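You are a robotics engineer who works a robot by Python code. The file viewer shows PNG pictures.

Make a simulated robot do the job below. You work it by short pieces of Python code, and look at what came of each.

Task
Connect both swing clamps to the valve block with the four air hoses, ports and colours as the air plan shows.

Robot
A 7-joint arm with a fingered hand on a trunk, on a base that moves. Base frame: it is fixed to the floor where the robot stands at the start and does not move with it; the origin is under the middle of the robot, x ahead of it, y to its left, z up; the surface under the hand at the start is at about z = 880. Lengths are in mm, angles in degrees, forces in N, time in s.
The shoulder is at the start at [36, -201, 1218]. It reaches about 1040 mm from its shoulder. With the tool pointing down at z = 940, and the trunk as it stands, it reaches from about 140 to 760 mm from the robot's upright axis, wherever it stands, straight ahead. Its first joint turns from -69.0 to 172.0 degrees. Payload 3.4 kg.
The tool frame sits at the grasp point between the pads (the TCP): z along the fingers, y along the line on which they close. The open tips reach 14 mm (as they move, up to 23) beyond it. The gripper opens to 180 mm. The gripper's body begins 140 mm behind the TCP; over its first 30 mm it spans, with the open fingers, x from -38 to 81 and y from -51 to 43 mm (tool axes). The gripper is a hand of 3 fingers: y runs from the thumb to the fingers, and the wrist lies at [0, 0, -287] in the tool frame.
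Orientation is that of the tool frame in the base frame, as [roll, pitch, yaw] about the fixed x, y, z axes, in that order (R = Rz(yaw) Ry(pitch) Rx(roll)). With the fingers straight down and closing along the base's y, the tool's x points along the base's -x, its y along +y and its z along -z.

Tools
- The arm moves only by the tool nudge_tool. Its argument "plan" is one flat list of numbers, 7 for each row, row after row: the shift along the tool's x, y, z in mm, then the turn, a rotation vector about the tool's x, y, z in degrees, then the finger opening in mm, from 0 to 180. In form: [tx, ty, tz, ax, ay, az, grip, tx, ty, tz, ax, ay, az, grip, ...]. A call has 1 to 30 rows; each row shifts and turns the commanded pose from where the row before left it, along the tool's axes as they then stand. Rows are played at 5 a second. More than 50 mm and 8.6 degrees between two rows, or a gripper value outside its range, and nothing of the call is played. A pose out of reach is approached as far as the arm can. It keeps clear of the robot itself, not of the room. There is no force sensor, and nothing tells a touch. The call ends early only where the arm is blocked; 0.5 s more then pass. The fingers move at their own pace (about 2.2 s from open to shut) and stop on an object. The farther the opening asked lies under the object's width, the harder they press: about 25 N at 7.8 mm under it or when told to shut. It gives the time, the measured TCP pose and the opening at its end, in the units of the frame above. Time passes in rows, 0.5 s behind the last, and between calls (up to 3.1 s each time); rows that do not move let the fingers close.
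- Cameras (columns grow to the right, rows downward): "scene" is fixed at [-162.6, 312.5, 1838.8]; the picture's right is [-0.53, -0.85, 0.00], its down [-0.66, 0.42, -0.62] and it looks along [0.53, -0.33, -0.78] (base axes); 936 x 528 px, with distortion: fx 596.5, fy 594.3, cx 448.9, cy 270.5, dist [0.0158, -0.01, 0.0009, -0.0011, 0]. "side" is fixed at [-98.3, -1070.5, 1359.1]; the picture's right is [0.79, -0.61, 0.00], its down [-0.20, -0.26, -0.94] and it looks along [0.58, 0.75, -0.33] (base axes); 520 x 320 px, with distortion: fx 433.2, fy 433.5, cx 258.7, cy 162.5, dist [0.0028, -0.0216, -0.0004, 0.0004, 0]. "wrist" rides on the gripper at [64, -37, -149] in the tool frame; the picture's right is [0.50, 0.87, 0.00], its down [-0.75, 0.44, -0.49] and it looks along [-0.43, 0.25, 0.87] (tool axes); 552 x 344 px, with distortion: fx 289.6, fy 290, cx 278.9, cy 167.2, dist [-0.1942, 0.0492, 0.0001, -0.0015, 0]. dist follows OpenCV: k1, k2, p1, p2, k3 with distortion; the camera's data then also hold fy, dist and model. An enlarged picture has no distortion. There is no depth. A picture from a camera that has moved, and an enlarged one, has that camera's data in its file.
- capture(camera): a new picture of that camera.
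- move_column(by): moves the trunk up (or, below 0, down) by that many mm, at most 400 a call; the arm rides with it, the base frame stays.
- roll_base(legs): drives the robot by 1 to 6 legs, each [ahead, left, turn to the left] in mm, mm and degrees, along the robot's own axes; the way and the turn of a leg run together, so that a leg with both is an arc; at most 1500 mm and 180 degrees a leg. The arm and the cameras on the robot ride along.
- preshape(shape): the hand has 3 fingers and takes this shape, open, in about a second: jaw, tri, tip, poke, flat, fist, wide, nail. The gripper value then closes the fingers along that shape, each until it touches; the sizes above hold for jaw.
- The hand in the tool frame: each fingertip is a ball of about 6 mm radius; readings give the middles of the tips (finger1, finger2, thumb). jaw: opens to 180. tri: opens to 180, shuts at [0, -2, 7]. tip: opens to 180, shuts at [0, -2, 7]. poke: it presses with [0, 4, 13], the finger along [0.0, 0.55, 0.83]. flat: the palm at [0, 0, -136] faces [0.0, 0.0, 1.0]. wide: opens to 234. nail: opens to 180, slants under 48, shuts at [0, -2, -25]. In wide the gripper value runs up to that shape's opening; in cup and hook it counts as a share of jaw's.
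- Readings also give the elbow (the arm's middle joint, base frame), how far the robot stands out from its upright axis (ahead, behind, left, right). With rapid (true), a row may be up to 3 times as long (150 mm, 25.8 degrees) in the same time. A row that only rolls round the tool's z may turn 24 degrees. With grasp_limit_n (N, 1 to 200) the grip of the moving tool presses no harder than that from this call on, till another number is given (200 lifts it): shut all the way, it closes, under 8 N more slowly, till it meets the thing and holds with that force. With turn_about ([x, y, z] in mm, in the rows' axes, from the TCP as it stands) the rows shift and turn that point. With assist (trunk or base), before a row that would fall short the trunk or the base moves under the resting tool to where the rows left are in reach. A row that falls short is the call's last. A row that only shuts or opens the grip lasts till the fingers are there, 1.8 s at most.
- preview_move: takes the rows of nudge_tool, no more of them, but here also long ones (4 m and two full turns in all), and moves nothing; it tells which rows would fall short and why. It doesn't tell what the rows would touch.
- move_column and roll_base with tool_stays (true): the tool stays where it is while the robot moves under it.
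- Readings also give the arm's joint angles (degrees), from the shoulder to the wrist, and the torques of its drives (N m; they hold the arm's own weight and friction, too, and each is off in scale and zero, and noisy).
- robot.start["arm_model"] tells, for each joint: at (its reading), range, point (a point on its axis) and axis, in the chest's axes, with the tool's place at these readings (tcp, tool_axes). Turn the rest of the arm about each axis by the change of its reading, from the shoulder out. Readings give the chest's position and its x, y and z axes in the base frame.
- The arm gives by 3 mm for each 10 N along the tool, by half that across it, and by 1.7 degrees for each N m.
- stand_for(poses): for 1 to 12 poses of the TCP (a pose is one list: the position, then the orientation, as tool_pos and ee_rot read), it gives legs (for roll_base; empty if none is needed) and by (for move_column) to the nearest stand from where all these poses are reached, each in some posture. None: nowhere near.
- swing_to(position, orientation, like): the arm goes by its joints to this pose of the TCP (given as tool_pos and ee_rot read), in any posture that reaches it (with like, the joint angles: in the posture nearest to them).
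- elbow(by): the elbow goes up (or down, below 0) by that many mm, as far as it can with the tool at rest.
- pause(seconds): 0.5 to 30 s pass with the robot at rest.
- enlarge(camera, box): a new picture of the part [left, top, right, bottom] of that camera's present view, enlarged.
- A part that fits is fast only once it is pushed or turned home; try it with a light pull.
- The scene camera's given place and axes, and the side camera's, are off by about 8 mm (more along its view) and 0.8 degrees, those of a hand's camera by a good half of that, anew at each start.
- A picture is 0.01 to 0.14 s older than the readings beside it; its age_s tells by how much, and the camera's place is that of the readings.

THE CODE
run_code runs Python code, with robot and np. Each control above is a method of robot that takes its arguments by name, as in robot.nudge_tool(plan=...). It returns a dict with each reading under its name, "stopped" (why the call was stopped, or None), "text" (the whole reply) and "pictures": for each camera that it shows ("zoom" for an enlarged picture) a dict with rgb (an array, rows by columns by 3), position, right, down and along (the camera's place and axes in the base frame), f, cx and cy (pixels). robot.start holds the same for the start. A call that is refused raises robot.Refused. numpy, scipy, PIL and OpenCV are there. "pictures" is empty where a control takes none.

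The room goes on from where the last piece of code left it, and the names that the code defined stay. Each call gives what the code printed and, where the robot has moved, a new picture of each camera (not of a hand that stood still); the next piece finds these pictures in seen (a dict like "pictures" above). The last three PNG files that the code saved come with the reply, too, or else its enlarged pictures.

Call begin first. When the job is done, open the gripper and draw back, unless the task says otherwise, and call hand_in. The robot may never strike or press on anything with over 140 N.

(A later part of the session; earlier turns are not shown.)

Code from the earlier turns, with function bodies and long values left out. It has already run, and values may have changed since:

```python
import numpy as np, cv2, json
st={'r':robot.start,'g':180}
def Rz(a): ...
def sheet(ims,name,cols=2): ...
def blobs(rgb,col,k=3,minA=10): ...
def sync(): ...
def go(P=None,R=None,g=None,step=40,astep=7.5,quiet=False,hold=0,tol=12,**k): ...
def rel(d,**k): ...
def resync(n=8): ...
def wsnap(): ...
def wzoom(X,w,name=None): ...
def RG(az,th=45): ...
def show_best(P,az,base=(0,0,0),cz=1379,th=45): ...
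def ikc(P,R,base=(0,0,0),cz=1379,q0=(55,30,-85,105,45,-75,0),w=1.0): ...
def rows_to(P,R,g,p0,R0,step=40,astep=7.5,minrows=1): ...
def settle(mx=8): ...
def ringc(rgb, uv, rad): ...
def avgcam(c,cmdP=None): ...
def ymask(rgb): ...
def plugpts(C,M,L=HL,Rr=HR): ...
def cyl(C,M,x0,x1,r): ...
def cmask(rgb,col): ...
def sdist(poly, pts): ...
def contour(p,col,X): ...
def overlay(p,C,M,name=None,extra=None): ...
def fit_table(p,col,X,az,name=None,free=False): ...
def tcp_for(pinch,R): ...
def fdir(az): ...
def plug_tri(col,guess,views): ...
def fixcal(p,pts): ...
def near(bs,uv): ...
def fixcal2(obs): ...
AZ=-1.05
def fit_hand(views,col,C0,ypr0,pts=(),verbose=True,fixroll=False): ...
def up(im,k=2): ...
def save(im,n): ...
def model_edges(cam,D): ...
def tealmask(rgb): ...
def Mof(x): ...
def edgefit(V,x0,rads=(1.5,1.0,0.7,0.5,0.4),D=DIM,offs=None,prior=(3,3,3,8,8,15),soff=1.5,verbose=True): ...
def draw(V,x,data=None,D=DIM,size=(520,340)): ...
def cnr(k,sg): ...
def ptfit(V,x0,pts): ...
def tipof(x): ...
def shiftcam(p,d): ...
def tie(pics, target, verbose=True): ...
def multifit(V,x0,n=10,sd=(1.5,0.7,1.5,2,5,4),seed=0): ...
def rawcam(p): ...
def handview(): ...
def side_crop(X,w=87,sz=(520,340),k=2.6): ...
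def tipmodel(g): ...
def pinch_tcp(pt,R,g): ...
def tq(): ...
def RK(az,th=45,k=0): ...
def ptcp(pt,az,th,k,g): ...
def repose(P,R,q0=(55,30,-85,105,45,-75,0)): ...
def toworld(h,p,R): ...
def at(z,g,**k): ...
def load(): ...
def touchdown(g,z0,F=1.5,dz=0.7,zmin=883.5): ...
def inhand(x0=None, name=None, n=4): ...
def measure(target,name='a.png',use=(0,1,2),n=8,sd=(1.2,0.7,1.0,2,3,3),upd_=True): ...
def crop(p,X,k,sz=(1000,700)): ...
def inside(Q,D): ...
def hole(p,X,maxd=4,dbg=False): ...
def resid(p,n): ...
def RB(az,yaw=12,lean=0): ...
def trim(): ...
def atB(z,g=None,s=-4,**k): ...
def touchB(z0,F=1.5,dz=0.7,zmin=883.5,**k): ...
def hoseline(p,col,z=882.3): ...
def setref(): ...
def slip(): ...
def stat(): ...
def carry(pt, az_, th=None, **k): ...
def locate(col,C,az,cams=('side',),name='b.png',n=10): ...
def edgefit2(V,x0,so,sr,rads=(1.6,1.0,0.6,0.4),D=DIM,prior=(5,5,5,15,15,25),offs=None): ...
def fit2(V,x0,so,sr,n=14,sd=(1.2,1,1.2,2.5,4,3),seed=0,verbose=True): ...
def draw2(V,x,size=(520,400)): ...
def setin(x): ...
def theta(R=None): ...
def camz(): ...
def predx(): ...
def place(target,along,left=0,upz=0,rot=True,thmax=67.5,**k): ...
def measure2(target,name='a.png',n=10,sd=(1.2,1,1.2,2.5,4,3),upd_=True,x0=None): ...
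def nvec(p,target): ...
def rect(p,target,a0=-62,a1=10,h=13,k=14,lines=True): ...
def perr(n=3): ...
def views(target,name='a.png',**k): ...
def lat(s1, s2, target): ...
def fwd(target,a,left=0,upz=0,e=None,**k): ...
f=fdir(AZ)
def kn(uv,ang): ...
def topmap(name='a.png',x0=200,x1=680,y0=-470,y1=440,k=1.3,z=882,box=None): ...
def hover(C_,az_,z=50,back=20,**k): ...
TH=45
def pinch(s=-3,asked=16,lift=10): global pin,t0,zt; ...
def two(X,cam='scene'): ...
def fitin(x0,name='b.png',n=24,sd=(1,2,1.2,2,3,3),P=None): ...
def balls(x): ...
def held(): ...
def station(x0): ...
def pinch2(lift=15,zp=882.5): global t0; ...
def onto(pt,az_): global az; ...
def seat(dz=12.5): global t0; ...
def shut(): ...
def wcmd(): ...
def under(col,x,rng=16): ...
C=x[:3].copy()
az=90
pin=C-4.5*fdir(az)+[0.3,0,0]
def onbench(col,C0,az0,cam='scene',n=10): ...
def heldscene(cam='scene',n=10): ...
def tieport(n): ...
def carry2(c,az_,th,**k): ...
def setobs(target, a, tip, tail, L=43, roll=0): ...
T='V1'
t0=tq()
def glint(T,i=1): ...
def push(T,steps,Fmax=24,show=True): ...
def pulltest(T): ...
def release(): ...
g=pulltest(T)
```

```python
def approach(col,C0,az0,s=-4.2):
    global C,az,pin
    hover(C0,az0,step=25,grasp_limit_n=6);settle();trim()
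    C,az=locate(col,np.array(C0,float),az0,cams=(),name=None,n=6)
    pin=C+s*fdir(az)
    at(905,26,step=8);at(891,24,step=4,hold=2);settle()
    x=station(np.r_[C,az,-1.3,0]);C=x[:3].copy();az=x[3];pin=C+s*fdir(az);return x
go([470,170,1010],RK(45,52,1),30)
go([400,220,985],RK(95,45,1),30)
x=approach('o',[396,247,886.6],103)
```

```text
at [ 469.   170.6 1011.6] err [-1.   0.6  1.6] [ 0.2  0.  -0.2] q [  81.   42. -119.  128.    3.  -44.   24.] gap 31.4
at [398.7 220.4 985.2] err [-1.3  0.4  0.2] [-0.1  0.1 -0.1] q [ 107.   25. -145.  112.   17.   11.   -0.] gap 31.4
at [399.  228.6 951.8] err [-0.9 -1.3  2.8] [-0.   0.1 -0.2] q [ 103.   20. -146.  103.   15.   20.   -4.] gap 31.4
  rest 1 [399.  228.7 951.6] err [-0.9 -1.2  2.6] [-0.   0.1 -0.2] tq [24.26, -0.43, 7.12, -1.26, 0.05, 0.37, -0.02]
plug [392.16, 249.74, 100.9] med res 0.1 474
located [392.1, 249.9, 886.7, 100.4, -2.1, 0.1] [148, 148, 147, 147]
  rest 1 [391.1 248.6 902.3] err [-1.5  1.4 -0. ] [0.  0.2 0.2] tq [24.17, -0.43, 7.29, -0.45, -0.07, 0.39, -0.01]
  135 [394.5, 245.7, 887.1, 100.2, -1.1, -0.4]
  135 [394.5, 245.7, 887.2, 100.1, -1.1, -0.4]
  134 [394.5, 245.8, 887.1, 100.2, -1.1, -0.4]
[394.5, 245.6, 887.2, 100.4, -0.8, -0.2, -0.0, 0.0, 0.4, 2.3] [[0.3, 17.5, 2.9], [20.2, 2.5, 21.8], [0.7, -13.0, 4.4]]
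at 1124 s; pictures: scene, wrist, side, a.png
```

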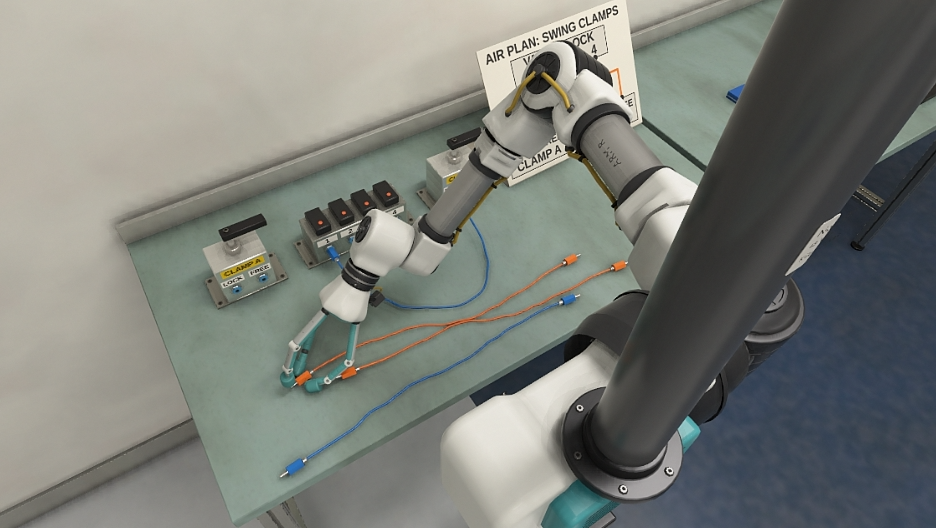

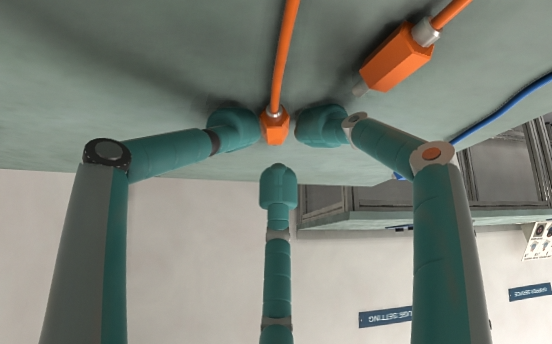

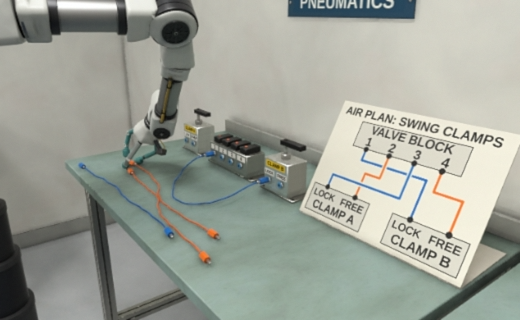

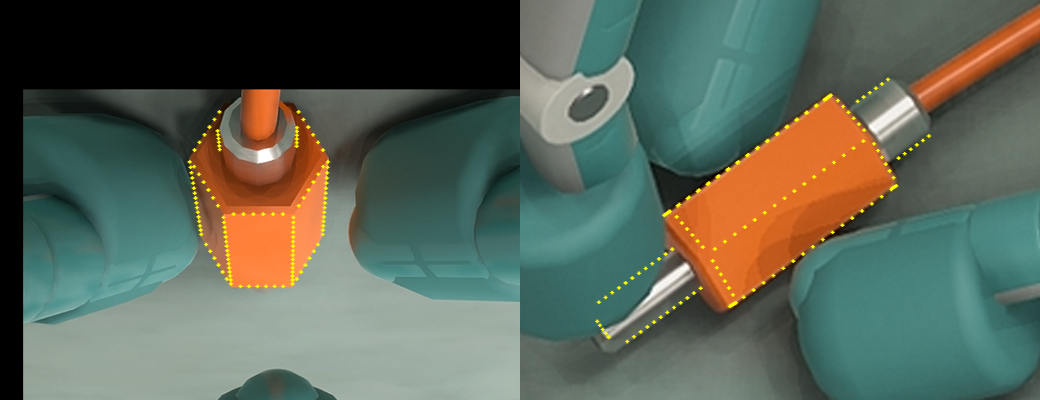

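```python
def lifted(lift=14):
    pinch2(lift=lift);P,R=st['cmd']
    x=fitin(np.r_[P+RG(az,TH)@[0,7,7]+4*fdir(az)-[0,0,1.5],az,-1,0],sd=(1,2,1.5,2,3,6));print(balls(x));setin(x);return x
x=lifted(14)
xo,zo=onbench('o',np.array([361,176,886.7]),83)
xh,zh=heldscene()
sheet(draw2([zo],xo)+draw2([zh],xh),'a.png')
```

```text
press [ 0.8 -0.1 13.1] [888.1 906.4 888.6]
[ 2.9  1.3 10. ] ([14.6, 9.7, 13.7], 19.0)
[ 0.  -0.1  0.1] ([14.7, 8.1, 13.7], 17.4)
  99 [394.5, 244.8, 894.8, 100.4, -1.2, 0.9]
  99 [394.6, 244.6, 894.9, 100.4, -1.1, 0.8]
  99 [394.6, 244.6, 894.8, 100.4, -1.1, 0.8]
[[-4.6, 12.4, 1.6], [6.0, -0.2, 13.9], [-3.3, -12.1, 2.5]]
plug [358.61, 175.46, 83.07] med res 0.21 248
bench [358.8, 174.8, 886.7, 82.7, -1.2, 0.0]
held [390.6, 244.1, 894.8, 101.3, -1.3, 0.2] pred [394.5, 244.8, 894.8, 100.4, -1.2, 0.9]
at 1131 s; pictures: scene, wrist, side, b.png, a.png
```

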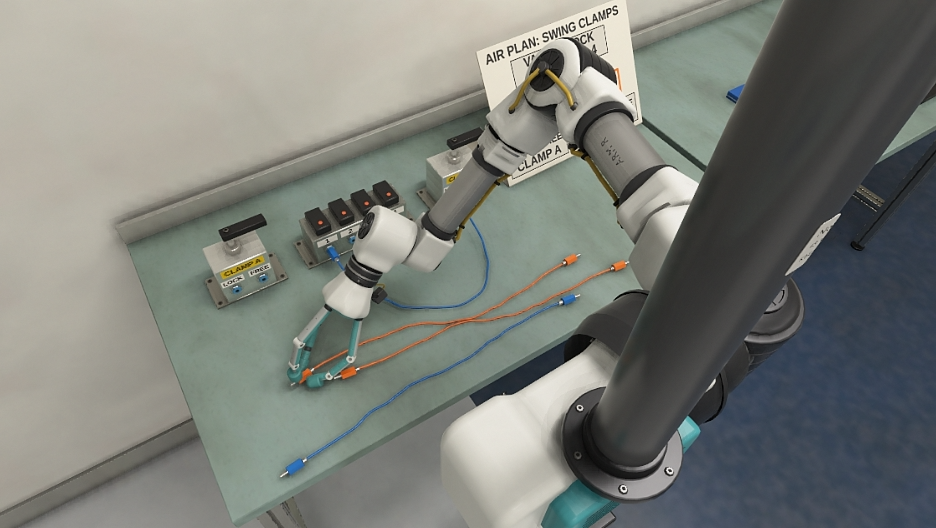

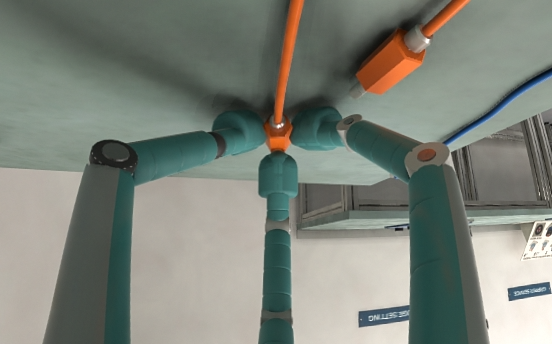

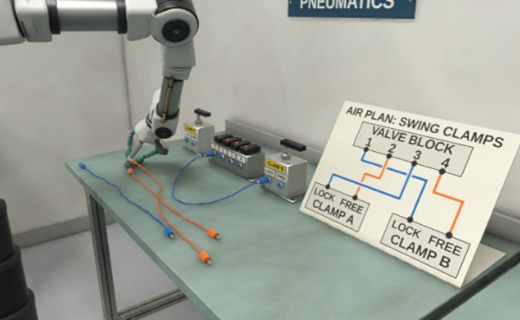

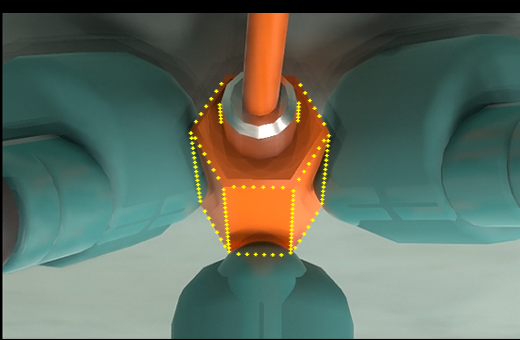

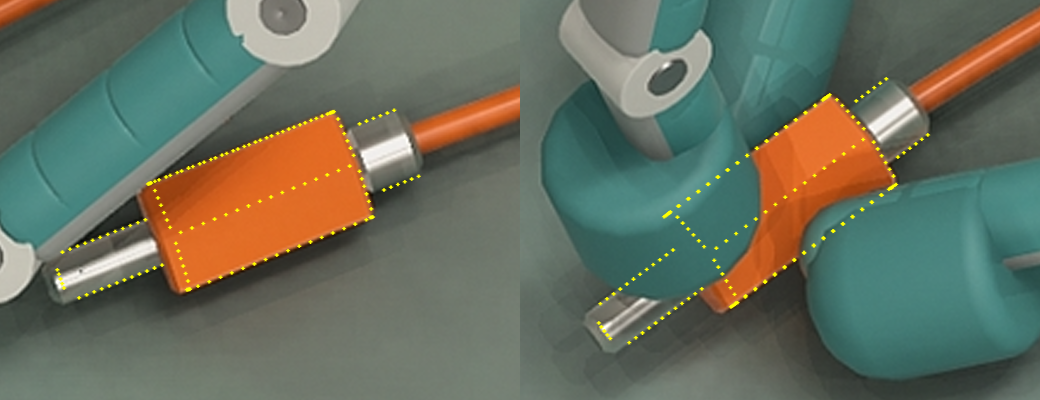

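```python
def over(xo,xh,daz=0,z=905):
    xp=predx();rel([0,0,z-xp[2]],step=3,hold=1,quiet=True)
    onto(xp[:3]+np.r_[(xo-xh)[:2],0],az+((xo[3]+daz-xp[3]+180)%360-180))
    x=fitin(predx(),sd=(1,2,1.5,2,4,6));print(balls(x));setin(x)
    sheet(two(x[:3])+[side_crop(x[:3])],'a.png');return x
x=over(xo,xh,3)
```

```text
([14.4, 8.1, 12.8], 17.4)
  91 [362.1, 175.5, 905.2, 84.6, -2.3, -1.0]
  91 [362.1, 175.6, 905.1, 84.6, -2.3, -1.0]
  90 [362.1, 175.7, 905.1, 84.6, -2.4, -1.0]
[[-3.1, 12.2, 2.5], [6.4, -1.1, 13.6], [-3.7, -11.4, 2.0]]
at 1139 s; pictures: scene, wrist, side, b.png, a.png
```

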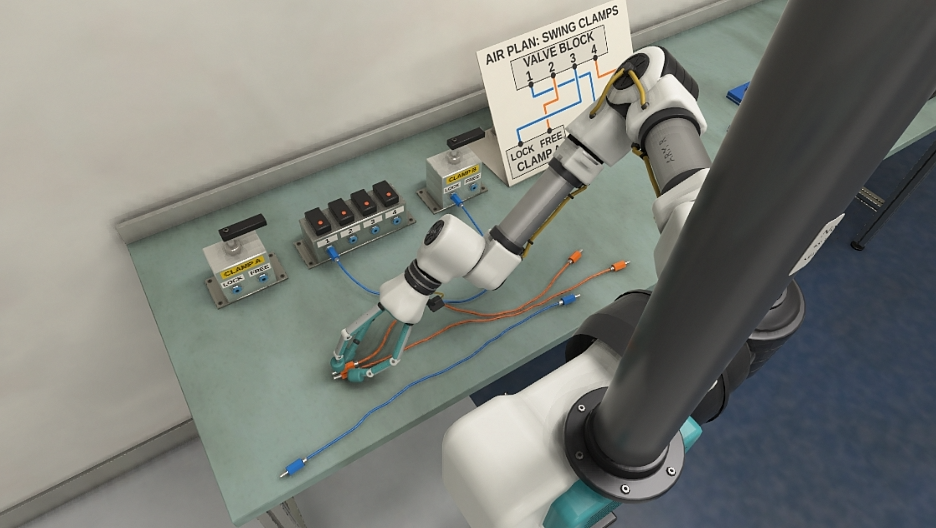

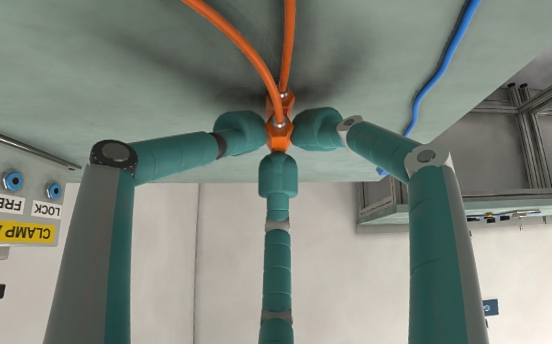

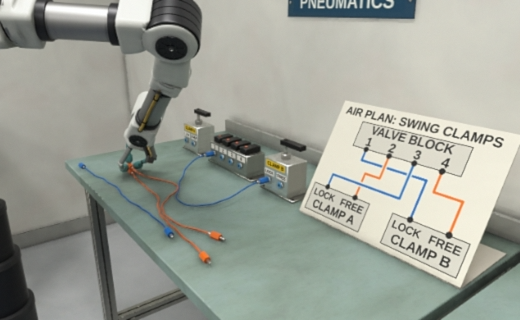

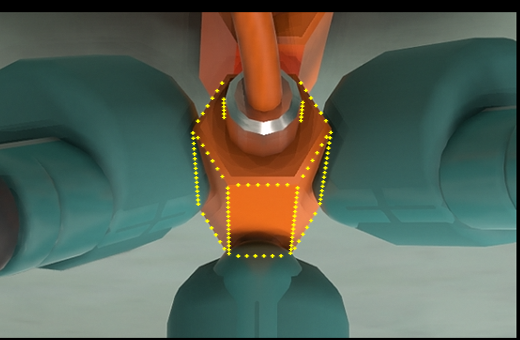

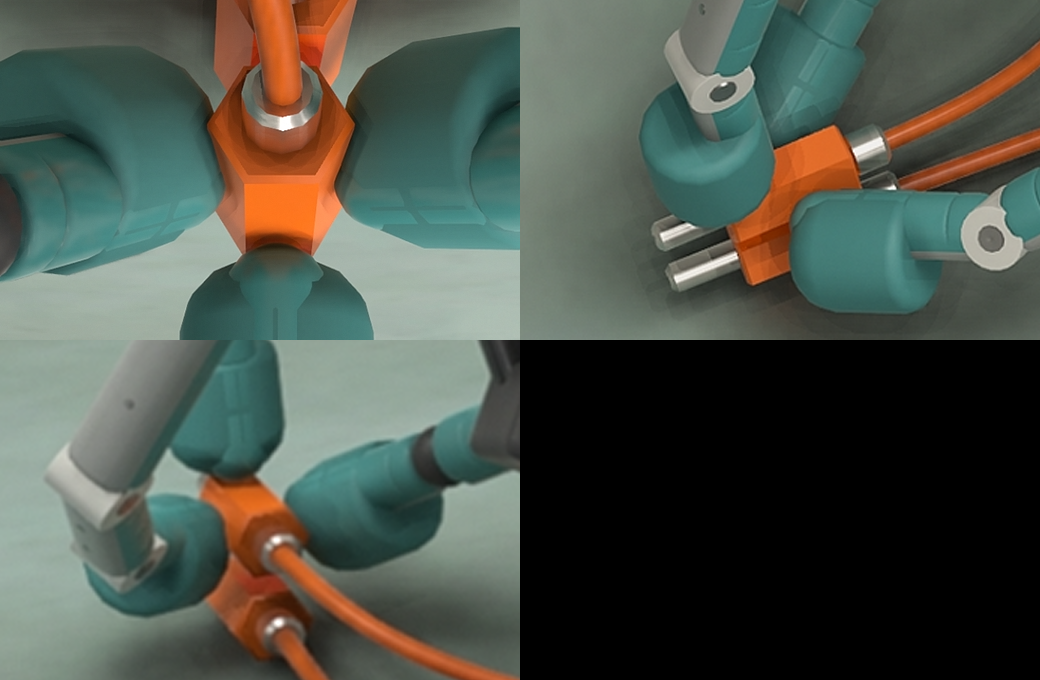

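```python
def press(gap,more=7.5):
    global t0
    t0=tq();xp=predx();ims=[]
    for d in (gap+more-5,2.5,2.5):
        rel([0,0,-d],step=1.5,hold=3,quiet=True);print(load(),held())
    x=fitin(predx()+[0,0,more-1.5,0,2,0],sd=(1,2,2,2,3,5));b=balls(x);print(b);setin(x)
    return x,np.array(b),[handview()['rgb'][:340,:520],side_crop(xp[:3])]
def firm(ims=[]):
    rel([0,0,2.0],hold=1,quiet=True);go(g=0,hold=8,grasp_limit_n=12,quiet=True);print(load(),held())
    rel([0,0,18],step=3,hold=3,quiet=True);print(load(),held())
    P,R=st['cmd'];x=fitin(np.r_[P+RG(az,TH)@[0,1.5,7]+[0,0,1],az,16,0],n=30,sd=(1,2,1.2,2,4,3));print(balls(x));setin(x)
    sheet(ims+[handview()['rgb'][:340,:520],side_crop(x[:3])],'a.png');return x
x,b,ims=press(4)
if max(b[0,2],b[2,2])<-2.5: x=firm(ims)
else: sheet(ims,'a.png')
```

```text
[ 0.2 -0.1  3.1] ([14.4, 9.0, 14.4], 17.9)
[1.4 2.7 6.6] ([14.7, 9.0, 12.8], 18.4)
[ 1.2 -0.6 13.3] ([14.7, 9.0, 12.8], 18.4)
  82 [362.0, 176.0, 895.7, 82.8, 0.9, -1.1]
  73 [362.6, 170.0, 899.8, 85.6, 14.0, -6.5]
  62 [363.0, 178.1, 897.5, 88.0, 10.3, -0.4]
[[-3.9, 12.9, 2.5], [6.3, -0.2, 11.9], [-4.1, -12.4, 1.6]]
at 1144 s; pictures: scene, wrist, side, b.png, a.png
```

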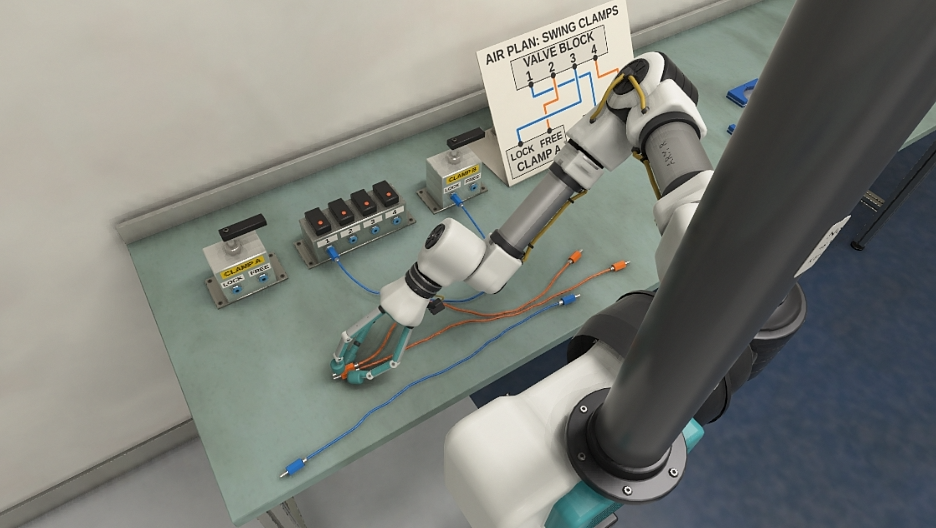

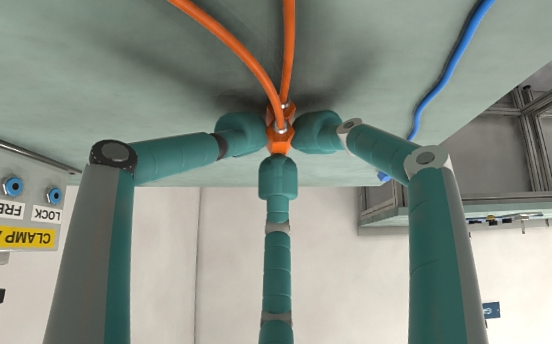

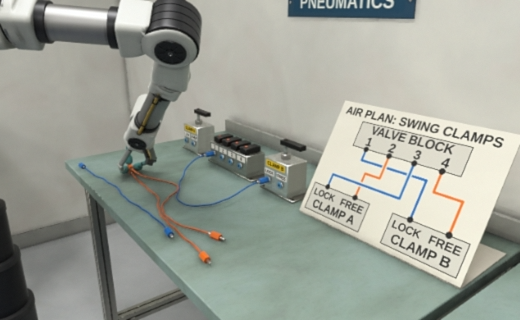

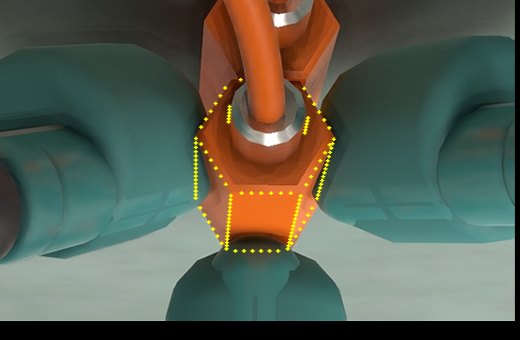

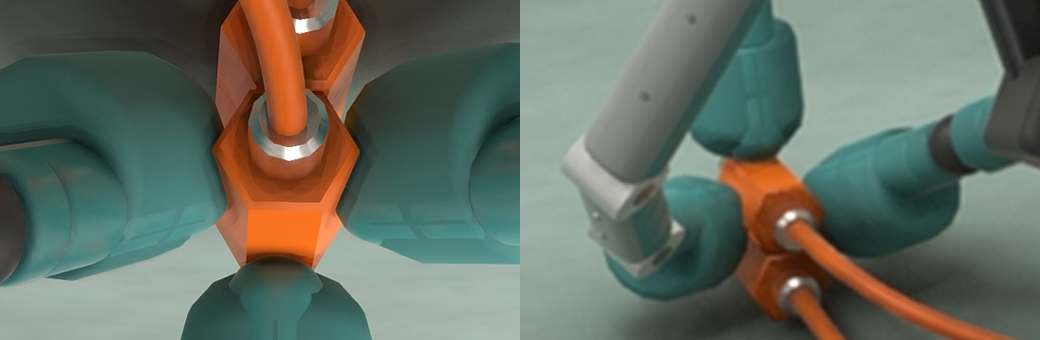

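```python
rel([0,0,4.5],step=1.5,hold=2,quiet=True);print(load(),held())
go(hold=6,quiet=True,grasp_limit_n=1.5);print(load(),held())
for d in (2,2):
    rel([0,0,-d],step=1,hold=3,quiet=True);print(load(),held())
x=fitin(predx()+[0,0,3,0,0,0],sd=(1,2,2,2,3,5));b=np.array(balls(x));print(b.tolist());setin(x)
ims=[handview()['rgb'][:340,:520],side_crop(x[:3])];sheet(ims,'a.png')
```

```text
[-0.6 -0.3  6.2] ([13.3, 8.2, 12.8], 17.7)
[0.  0.  2.2] ([16.0, 11.6, 13.8], 17.1)
[0.5 0.6 2.3] ([14.5, 12.0, 13.8], 17.2)
[ 0.2 -1.4  4.2] ([14.1, 16.7, 13.8], 16.0)
  122 [363.1, 179.0, 900.7, 85.2, 6.3, 0.1]
  121 [363.1, 178.9, 900.7, 85.3, 6.3, 0.0]
  121 [363.1, 179.1, 900.7, 85.3, 6.3, 0.1]
[[-6.7, 12.3, -5.6], [9.3, 0.1, 12.1], [-6.3, -11.9, -5.6]]
at 1150 s; pictures: scene, wrist, side, b.png, a.png
```

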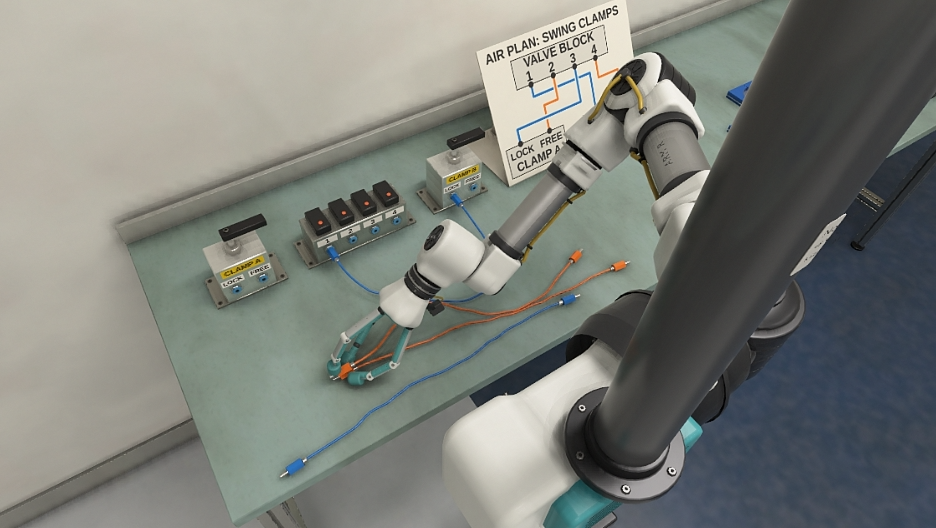

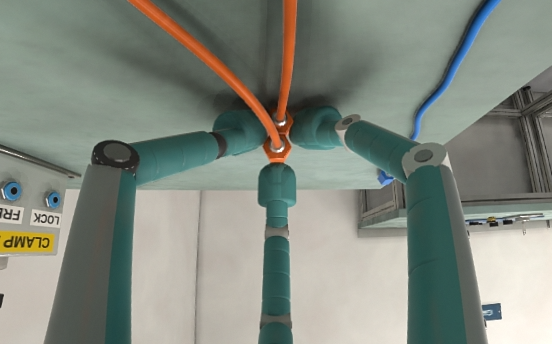

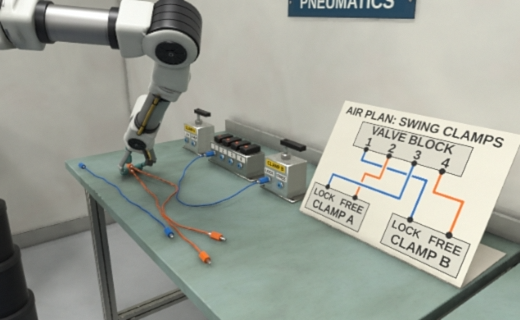

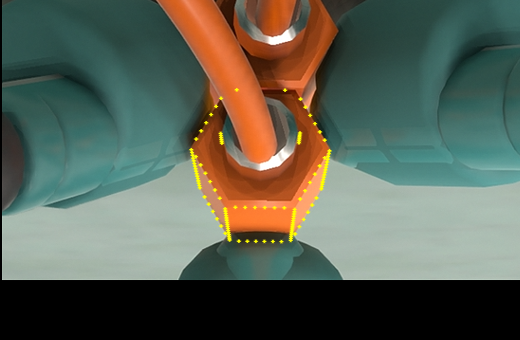

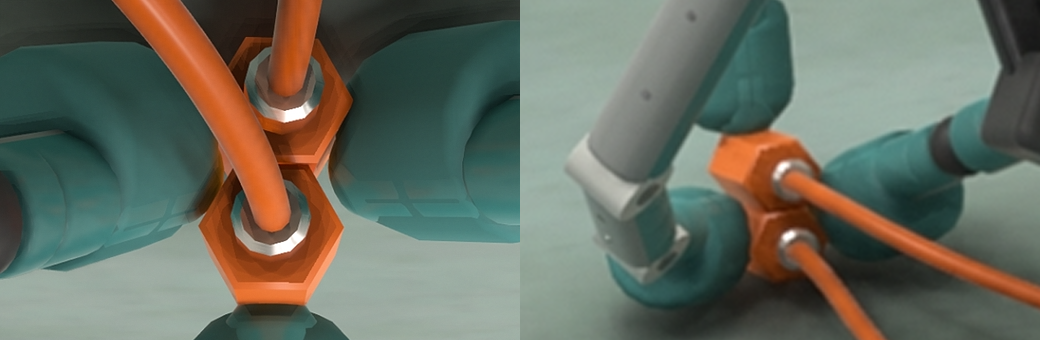

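```python
rel([0,0,3.5],step=1,hold=4,quiet=True);print(load(),held())
x=fitin(predx()+[0,0,-3,0,0,0],sd=(1,2,2,2,5,5));b=np.array(balls(x));print(b.tolist());setin(x)
ims=[handview()['rgb'][:340,:520],side_crop(x[:3])];sheet(ims,'a.png')
```

```text
[0.4 0.2 0.4] ([15.2, 13.4, 13.8], 15.6)
  132 [362.8, 178.2, 902.0, 87.1, 5.7, 0.2]
  132 [362.8, 178.2, 902.0, 87.2, 5.7, 0.2]
  132 [362.8, 178.3, 901.9, 87.1, 5.7, 0.2]
[[-5.8, 12.8, -4.7], [7.0, -0.3, 12.5], [-6.2, -12.0, -3.2]]
at 1152 s; pictures: scene, wrist, side, b.png, a.png
```

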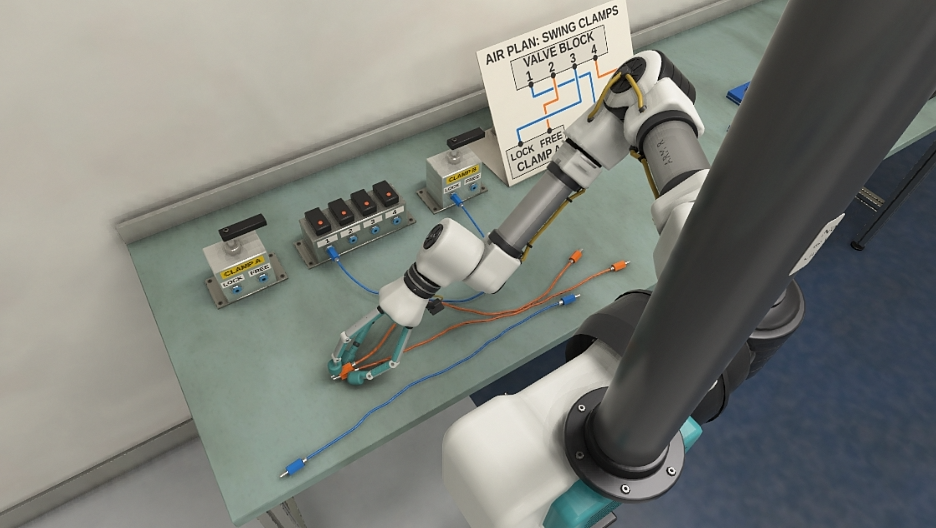

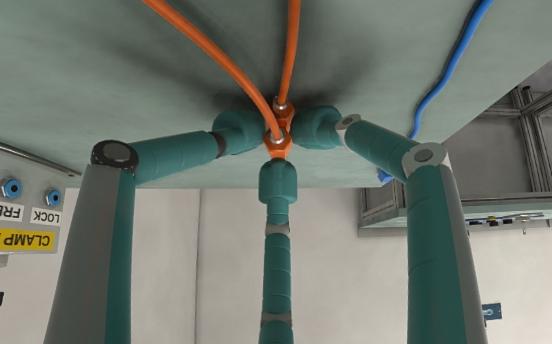

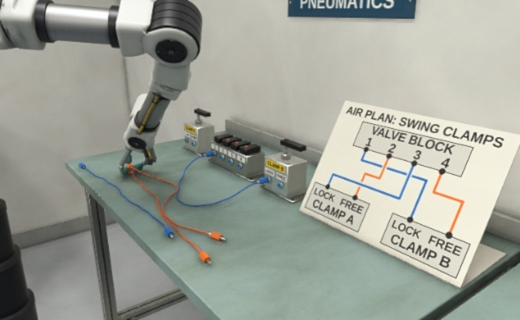

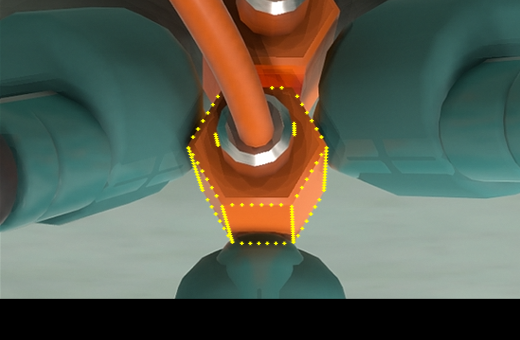

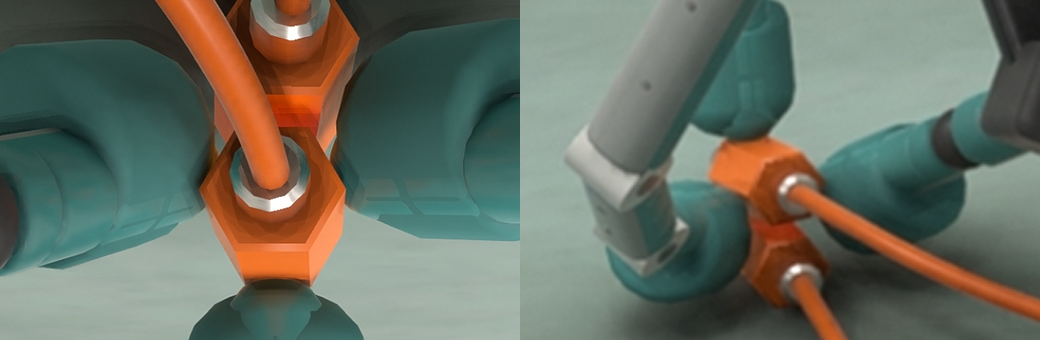

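```python
def firm(ims=[],up=0):
    if up: rel([0,0,up],hold=1,quiet=True)
    go(g=0,hold=8,grasp_limit_n=12,quiet=True);print(load(),held())
    rel([0,0,18],step=3,hold=3,quiet=True);print(load(),held())
    P,R=st['cmd'];x=fitin(np.r_[P+RG(az,TH)@[0,1.5,7]+[0,0,1],az,16,0],n=30,sd=(1,2,1.2,2,4,3));print(balls(x));setin(x)
    sheet(ims+[handview()['rgb'][:340,:520],side_crop(x[:3])],'a.png');return x
x=firm();topmap('c.png',box=[180,160,700,500]);
```

```text
[ 0.7  1.9 -0. ] ([11.7, 11.4, 11.3], 14.4)
[ 0.1 -0.5  0.6] ([11.7, 10.8, 11.3], 13.9)
  97 [363.1, 177.1, 921.7, 85.1, 14.5, -0.5]
  94 [361.8, 177.5, 922.0, 90.0, 16.4, 0.7]
  91 [361.8, 177.2, 922.1, 90.0, 16.5, 0.7]
[[-3.6, 10.4, -4.5], [4.9, 0.5, 9.9], [-3.5, -9.9, -3.5]]
at 1157 s; pictures: scene, wrist, side, b.png, a.png, c.png
```

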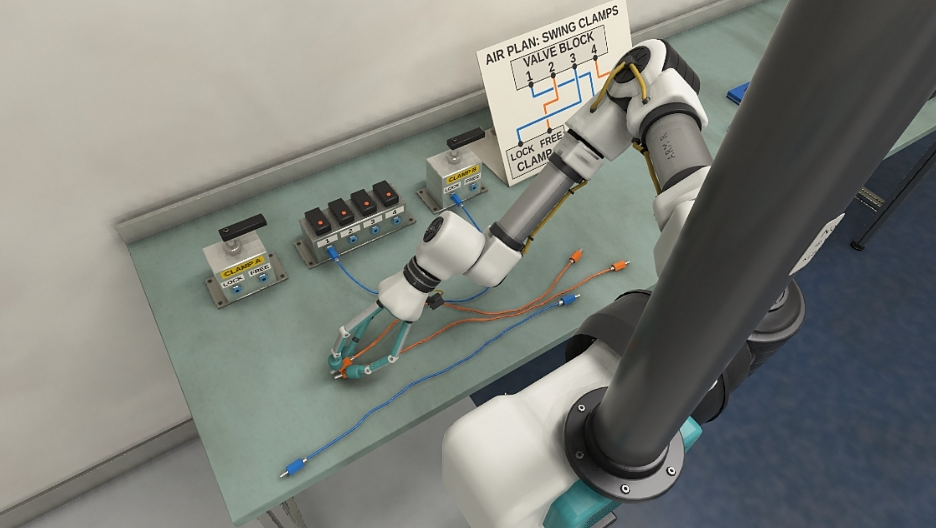

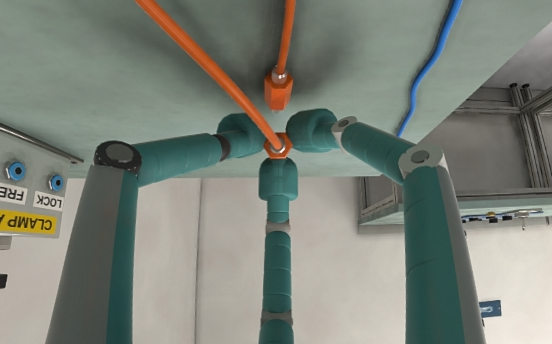

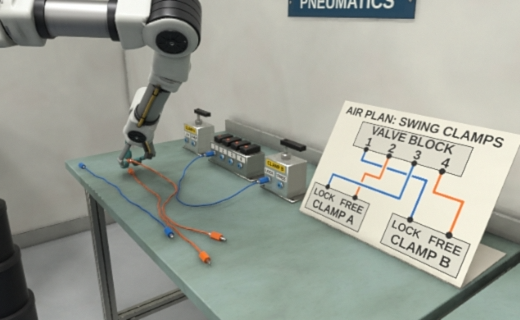

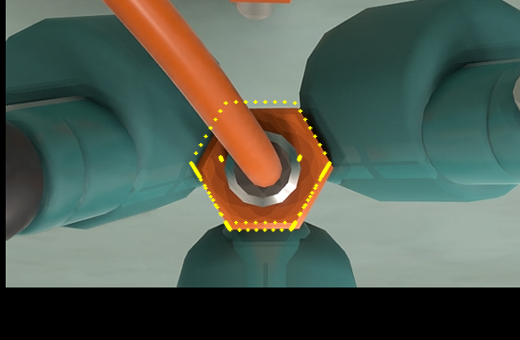

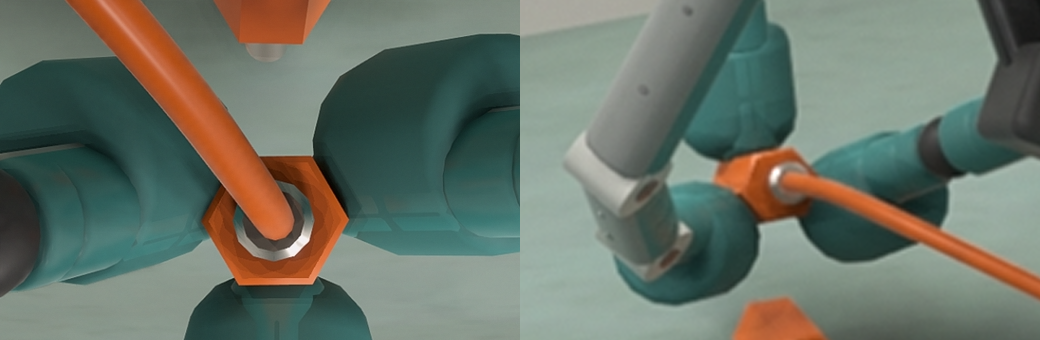

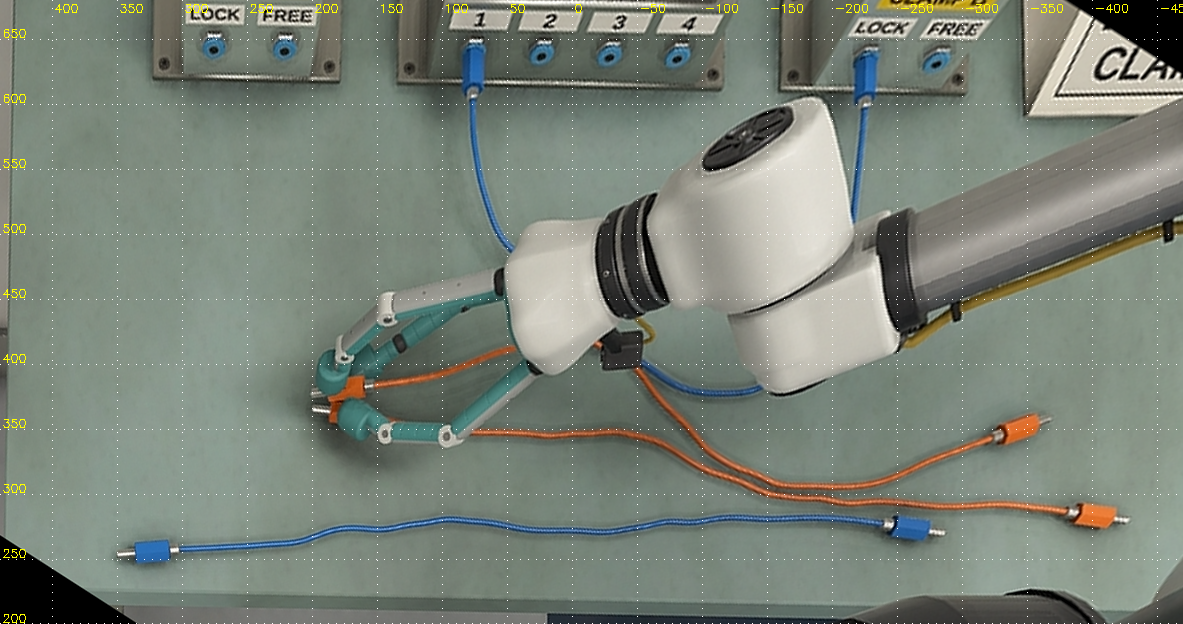

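```python
carry2([400,165,950],65,54);carry2([455,120,960],42,58);carry2([500,50,960],20,61);carry2([520,-30,950],3,62)
T='V4';place(T,-45,upz=8,step=8);settle();print(held(),theta(),camz())
topmap('c.png',box=[180,160,700,500]);sheet([handview()['rgb'][:340,:520],side_crop(predx()[:3])],'a.png')
```

```text
[400 165 950] 65 ([12.4, 10.4, 12.4], 13.6) [71.0, 51.0, -118.0, 125.0, -2.0, -21.0, 5.0] 982
[455 120 960] 42 ([10.9, 9.5, 12.4], 13.7) [55.0, 52.0, -104.0, 126.0, -15.0, -40.0, 19.0] 980
[500  50 960] 20 ([10.9, 10.2, 12.4], 13.7) [48.0, 51.0, -98.0, 124.0, -21.0, -58.0, 31.0] 971
[520 -30 950] 3 ([10.9, 10.2, 11.1], 14.6) [44.0, 51.0, -94.0, 122.0, -23.0, -70.0, 38.0] 958
at [526.5 -64.7 930.5] err [ 0.5 -0.8 -1.3] [0.1 0.1 0.4] q [ 44.  52. -93. 119. -20. -69.  39.] gap 14.6
  rest 1 [526.6 -64.7 930.7] err [ 0.6 -0.8 -1.1] [0.1 0.1 0.4] tq [14.35, 6.37, 6.97, 5.68, -0.99, -0.03, -0.01]
([10.9, 10.2, 12.7], 14.8) 59.48424282176306 943.6880541727104
at 1175 s; pictures: scene, wrist, side, c.png, a.png
```

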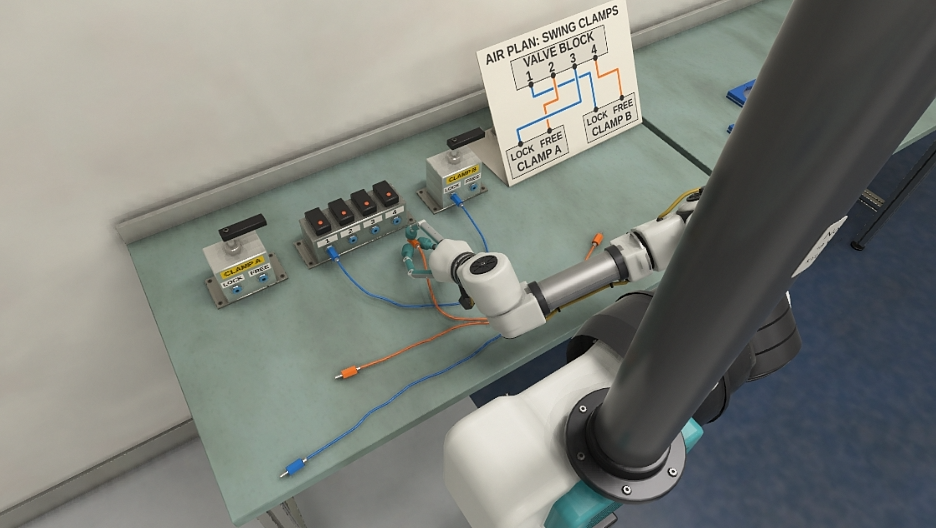

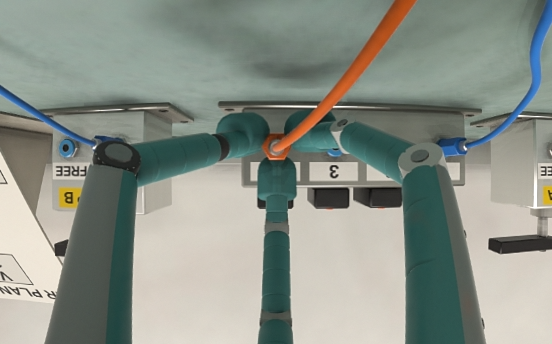

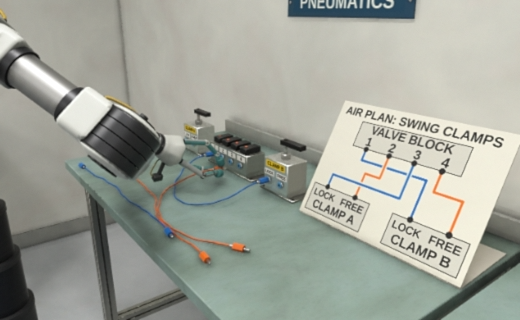

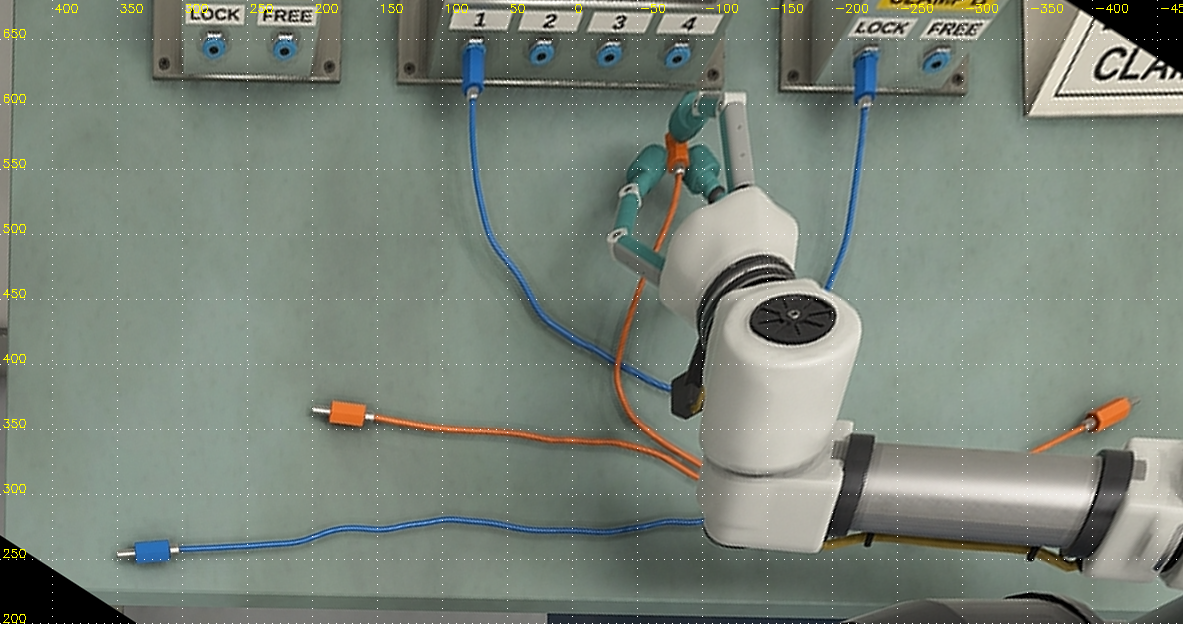

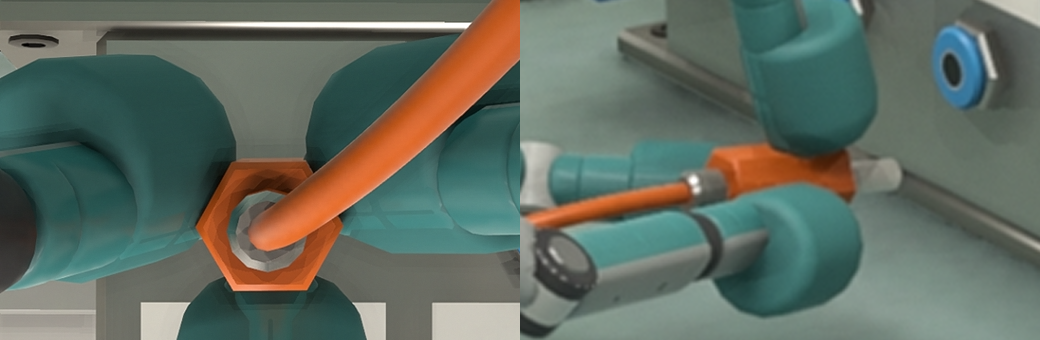

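```python
xp=predx();xp[4]=8;setin(xp)
place(T,-22,step=6,quiet=True);place(T,-9,step=3,quiet=True,rot=False,hold=2);settle()
views(T);print(theta(),camz(),st['r']['elbow'],glint(T,0),glint(T,1))
```

```text
rest 1 [561.6 -63.1 919.9] err [ 0.1  1.5 -3. ] [0.1 0.2 0.4] tq [15.43, 6.08, 7.19, 5.27, -0.88, -0.15, -0.04]
67.48373374300945 911.4535283370831 [147.1, -367.6, 1139.0] (np.float64(-54.6), np.float64(-0.3)) (np.float64(-54.3), np.float64(-0.3))
at 1182 s; pictures: scene, wrist, side, a.png
```

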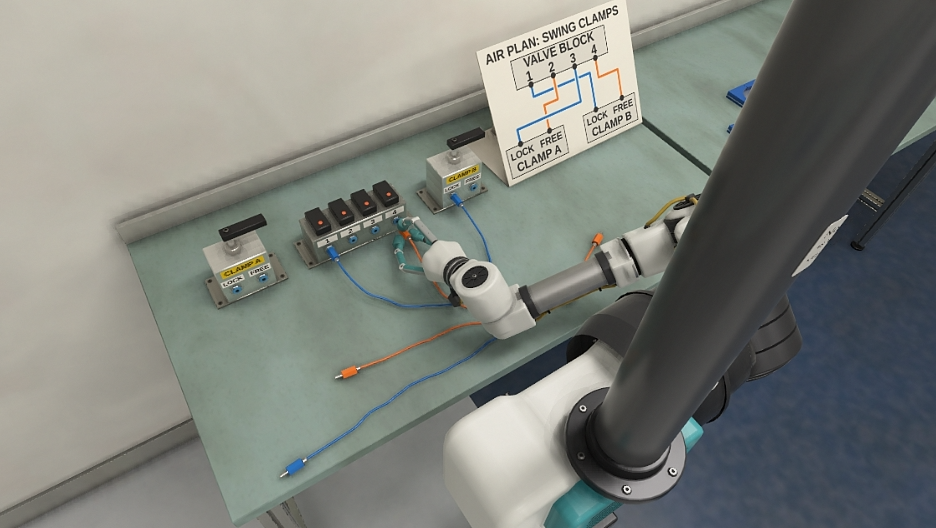

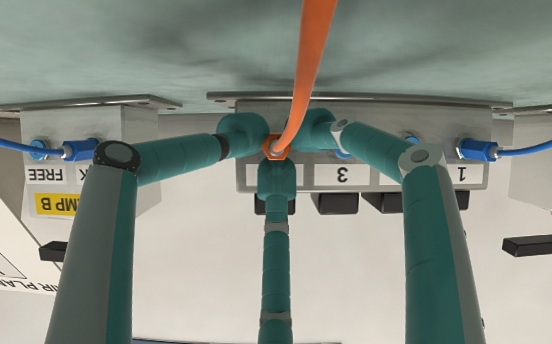

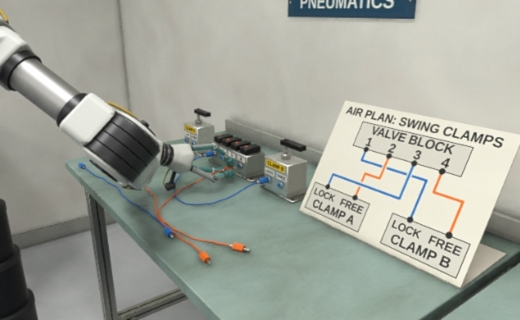

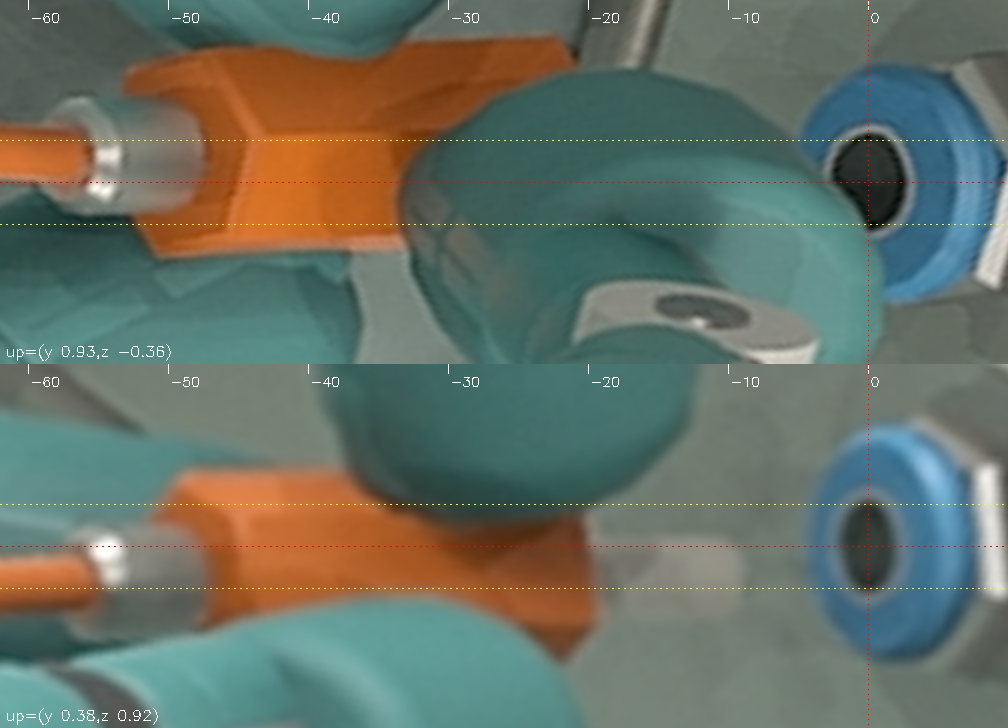

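```python
setobs(T,-10.3,(3.25,-2.35),(1.85,-2.5))
place(T,-9,step=3,thmax=68,quiet=True,hold=2);place(T,-3.5,step=1.5,rot=False,quiet=True,hold=3);settle()
views(T);print(theta(),camz())
```

```text
tip [-10.3   2.1  -3.4] yaw err 1.8 nose down 0.5
  rest 1 [568.2 -64.  923.9] err [ 0.   1.9 -2.1] [0.3 0.3 0.2] tq [15.67, 5.76, 7.26, 5.26, -0.9, -0.15, -0.02]
68.00000180964238 913.0955820057309
at 1188 s; pictures: scene, wrist, side, a.png
```

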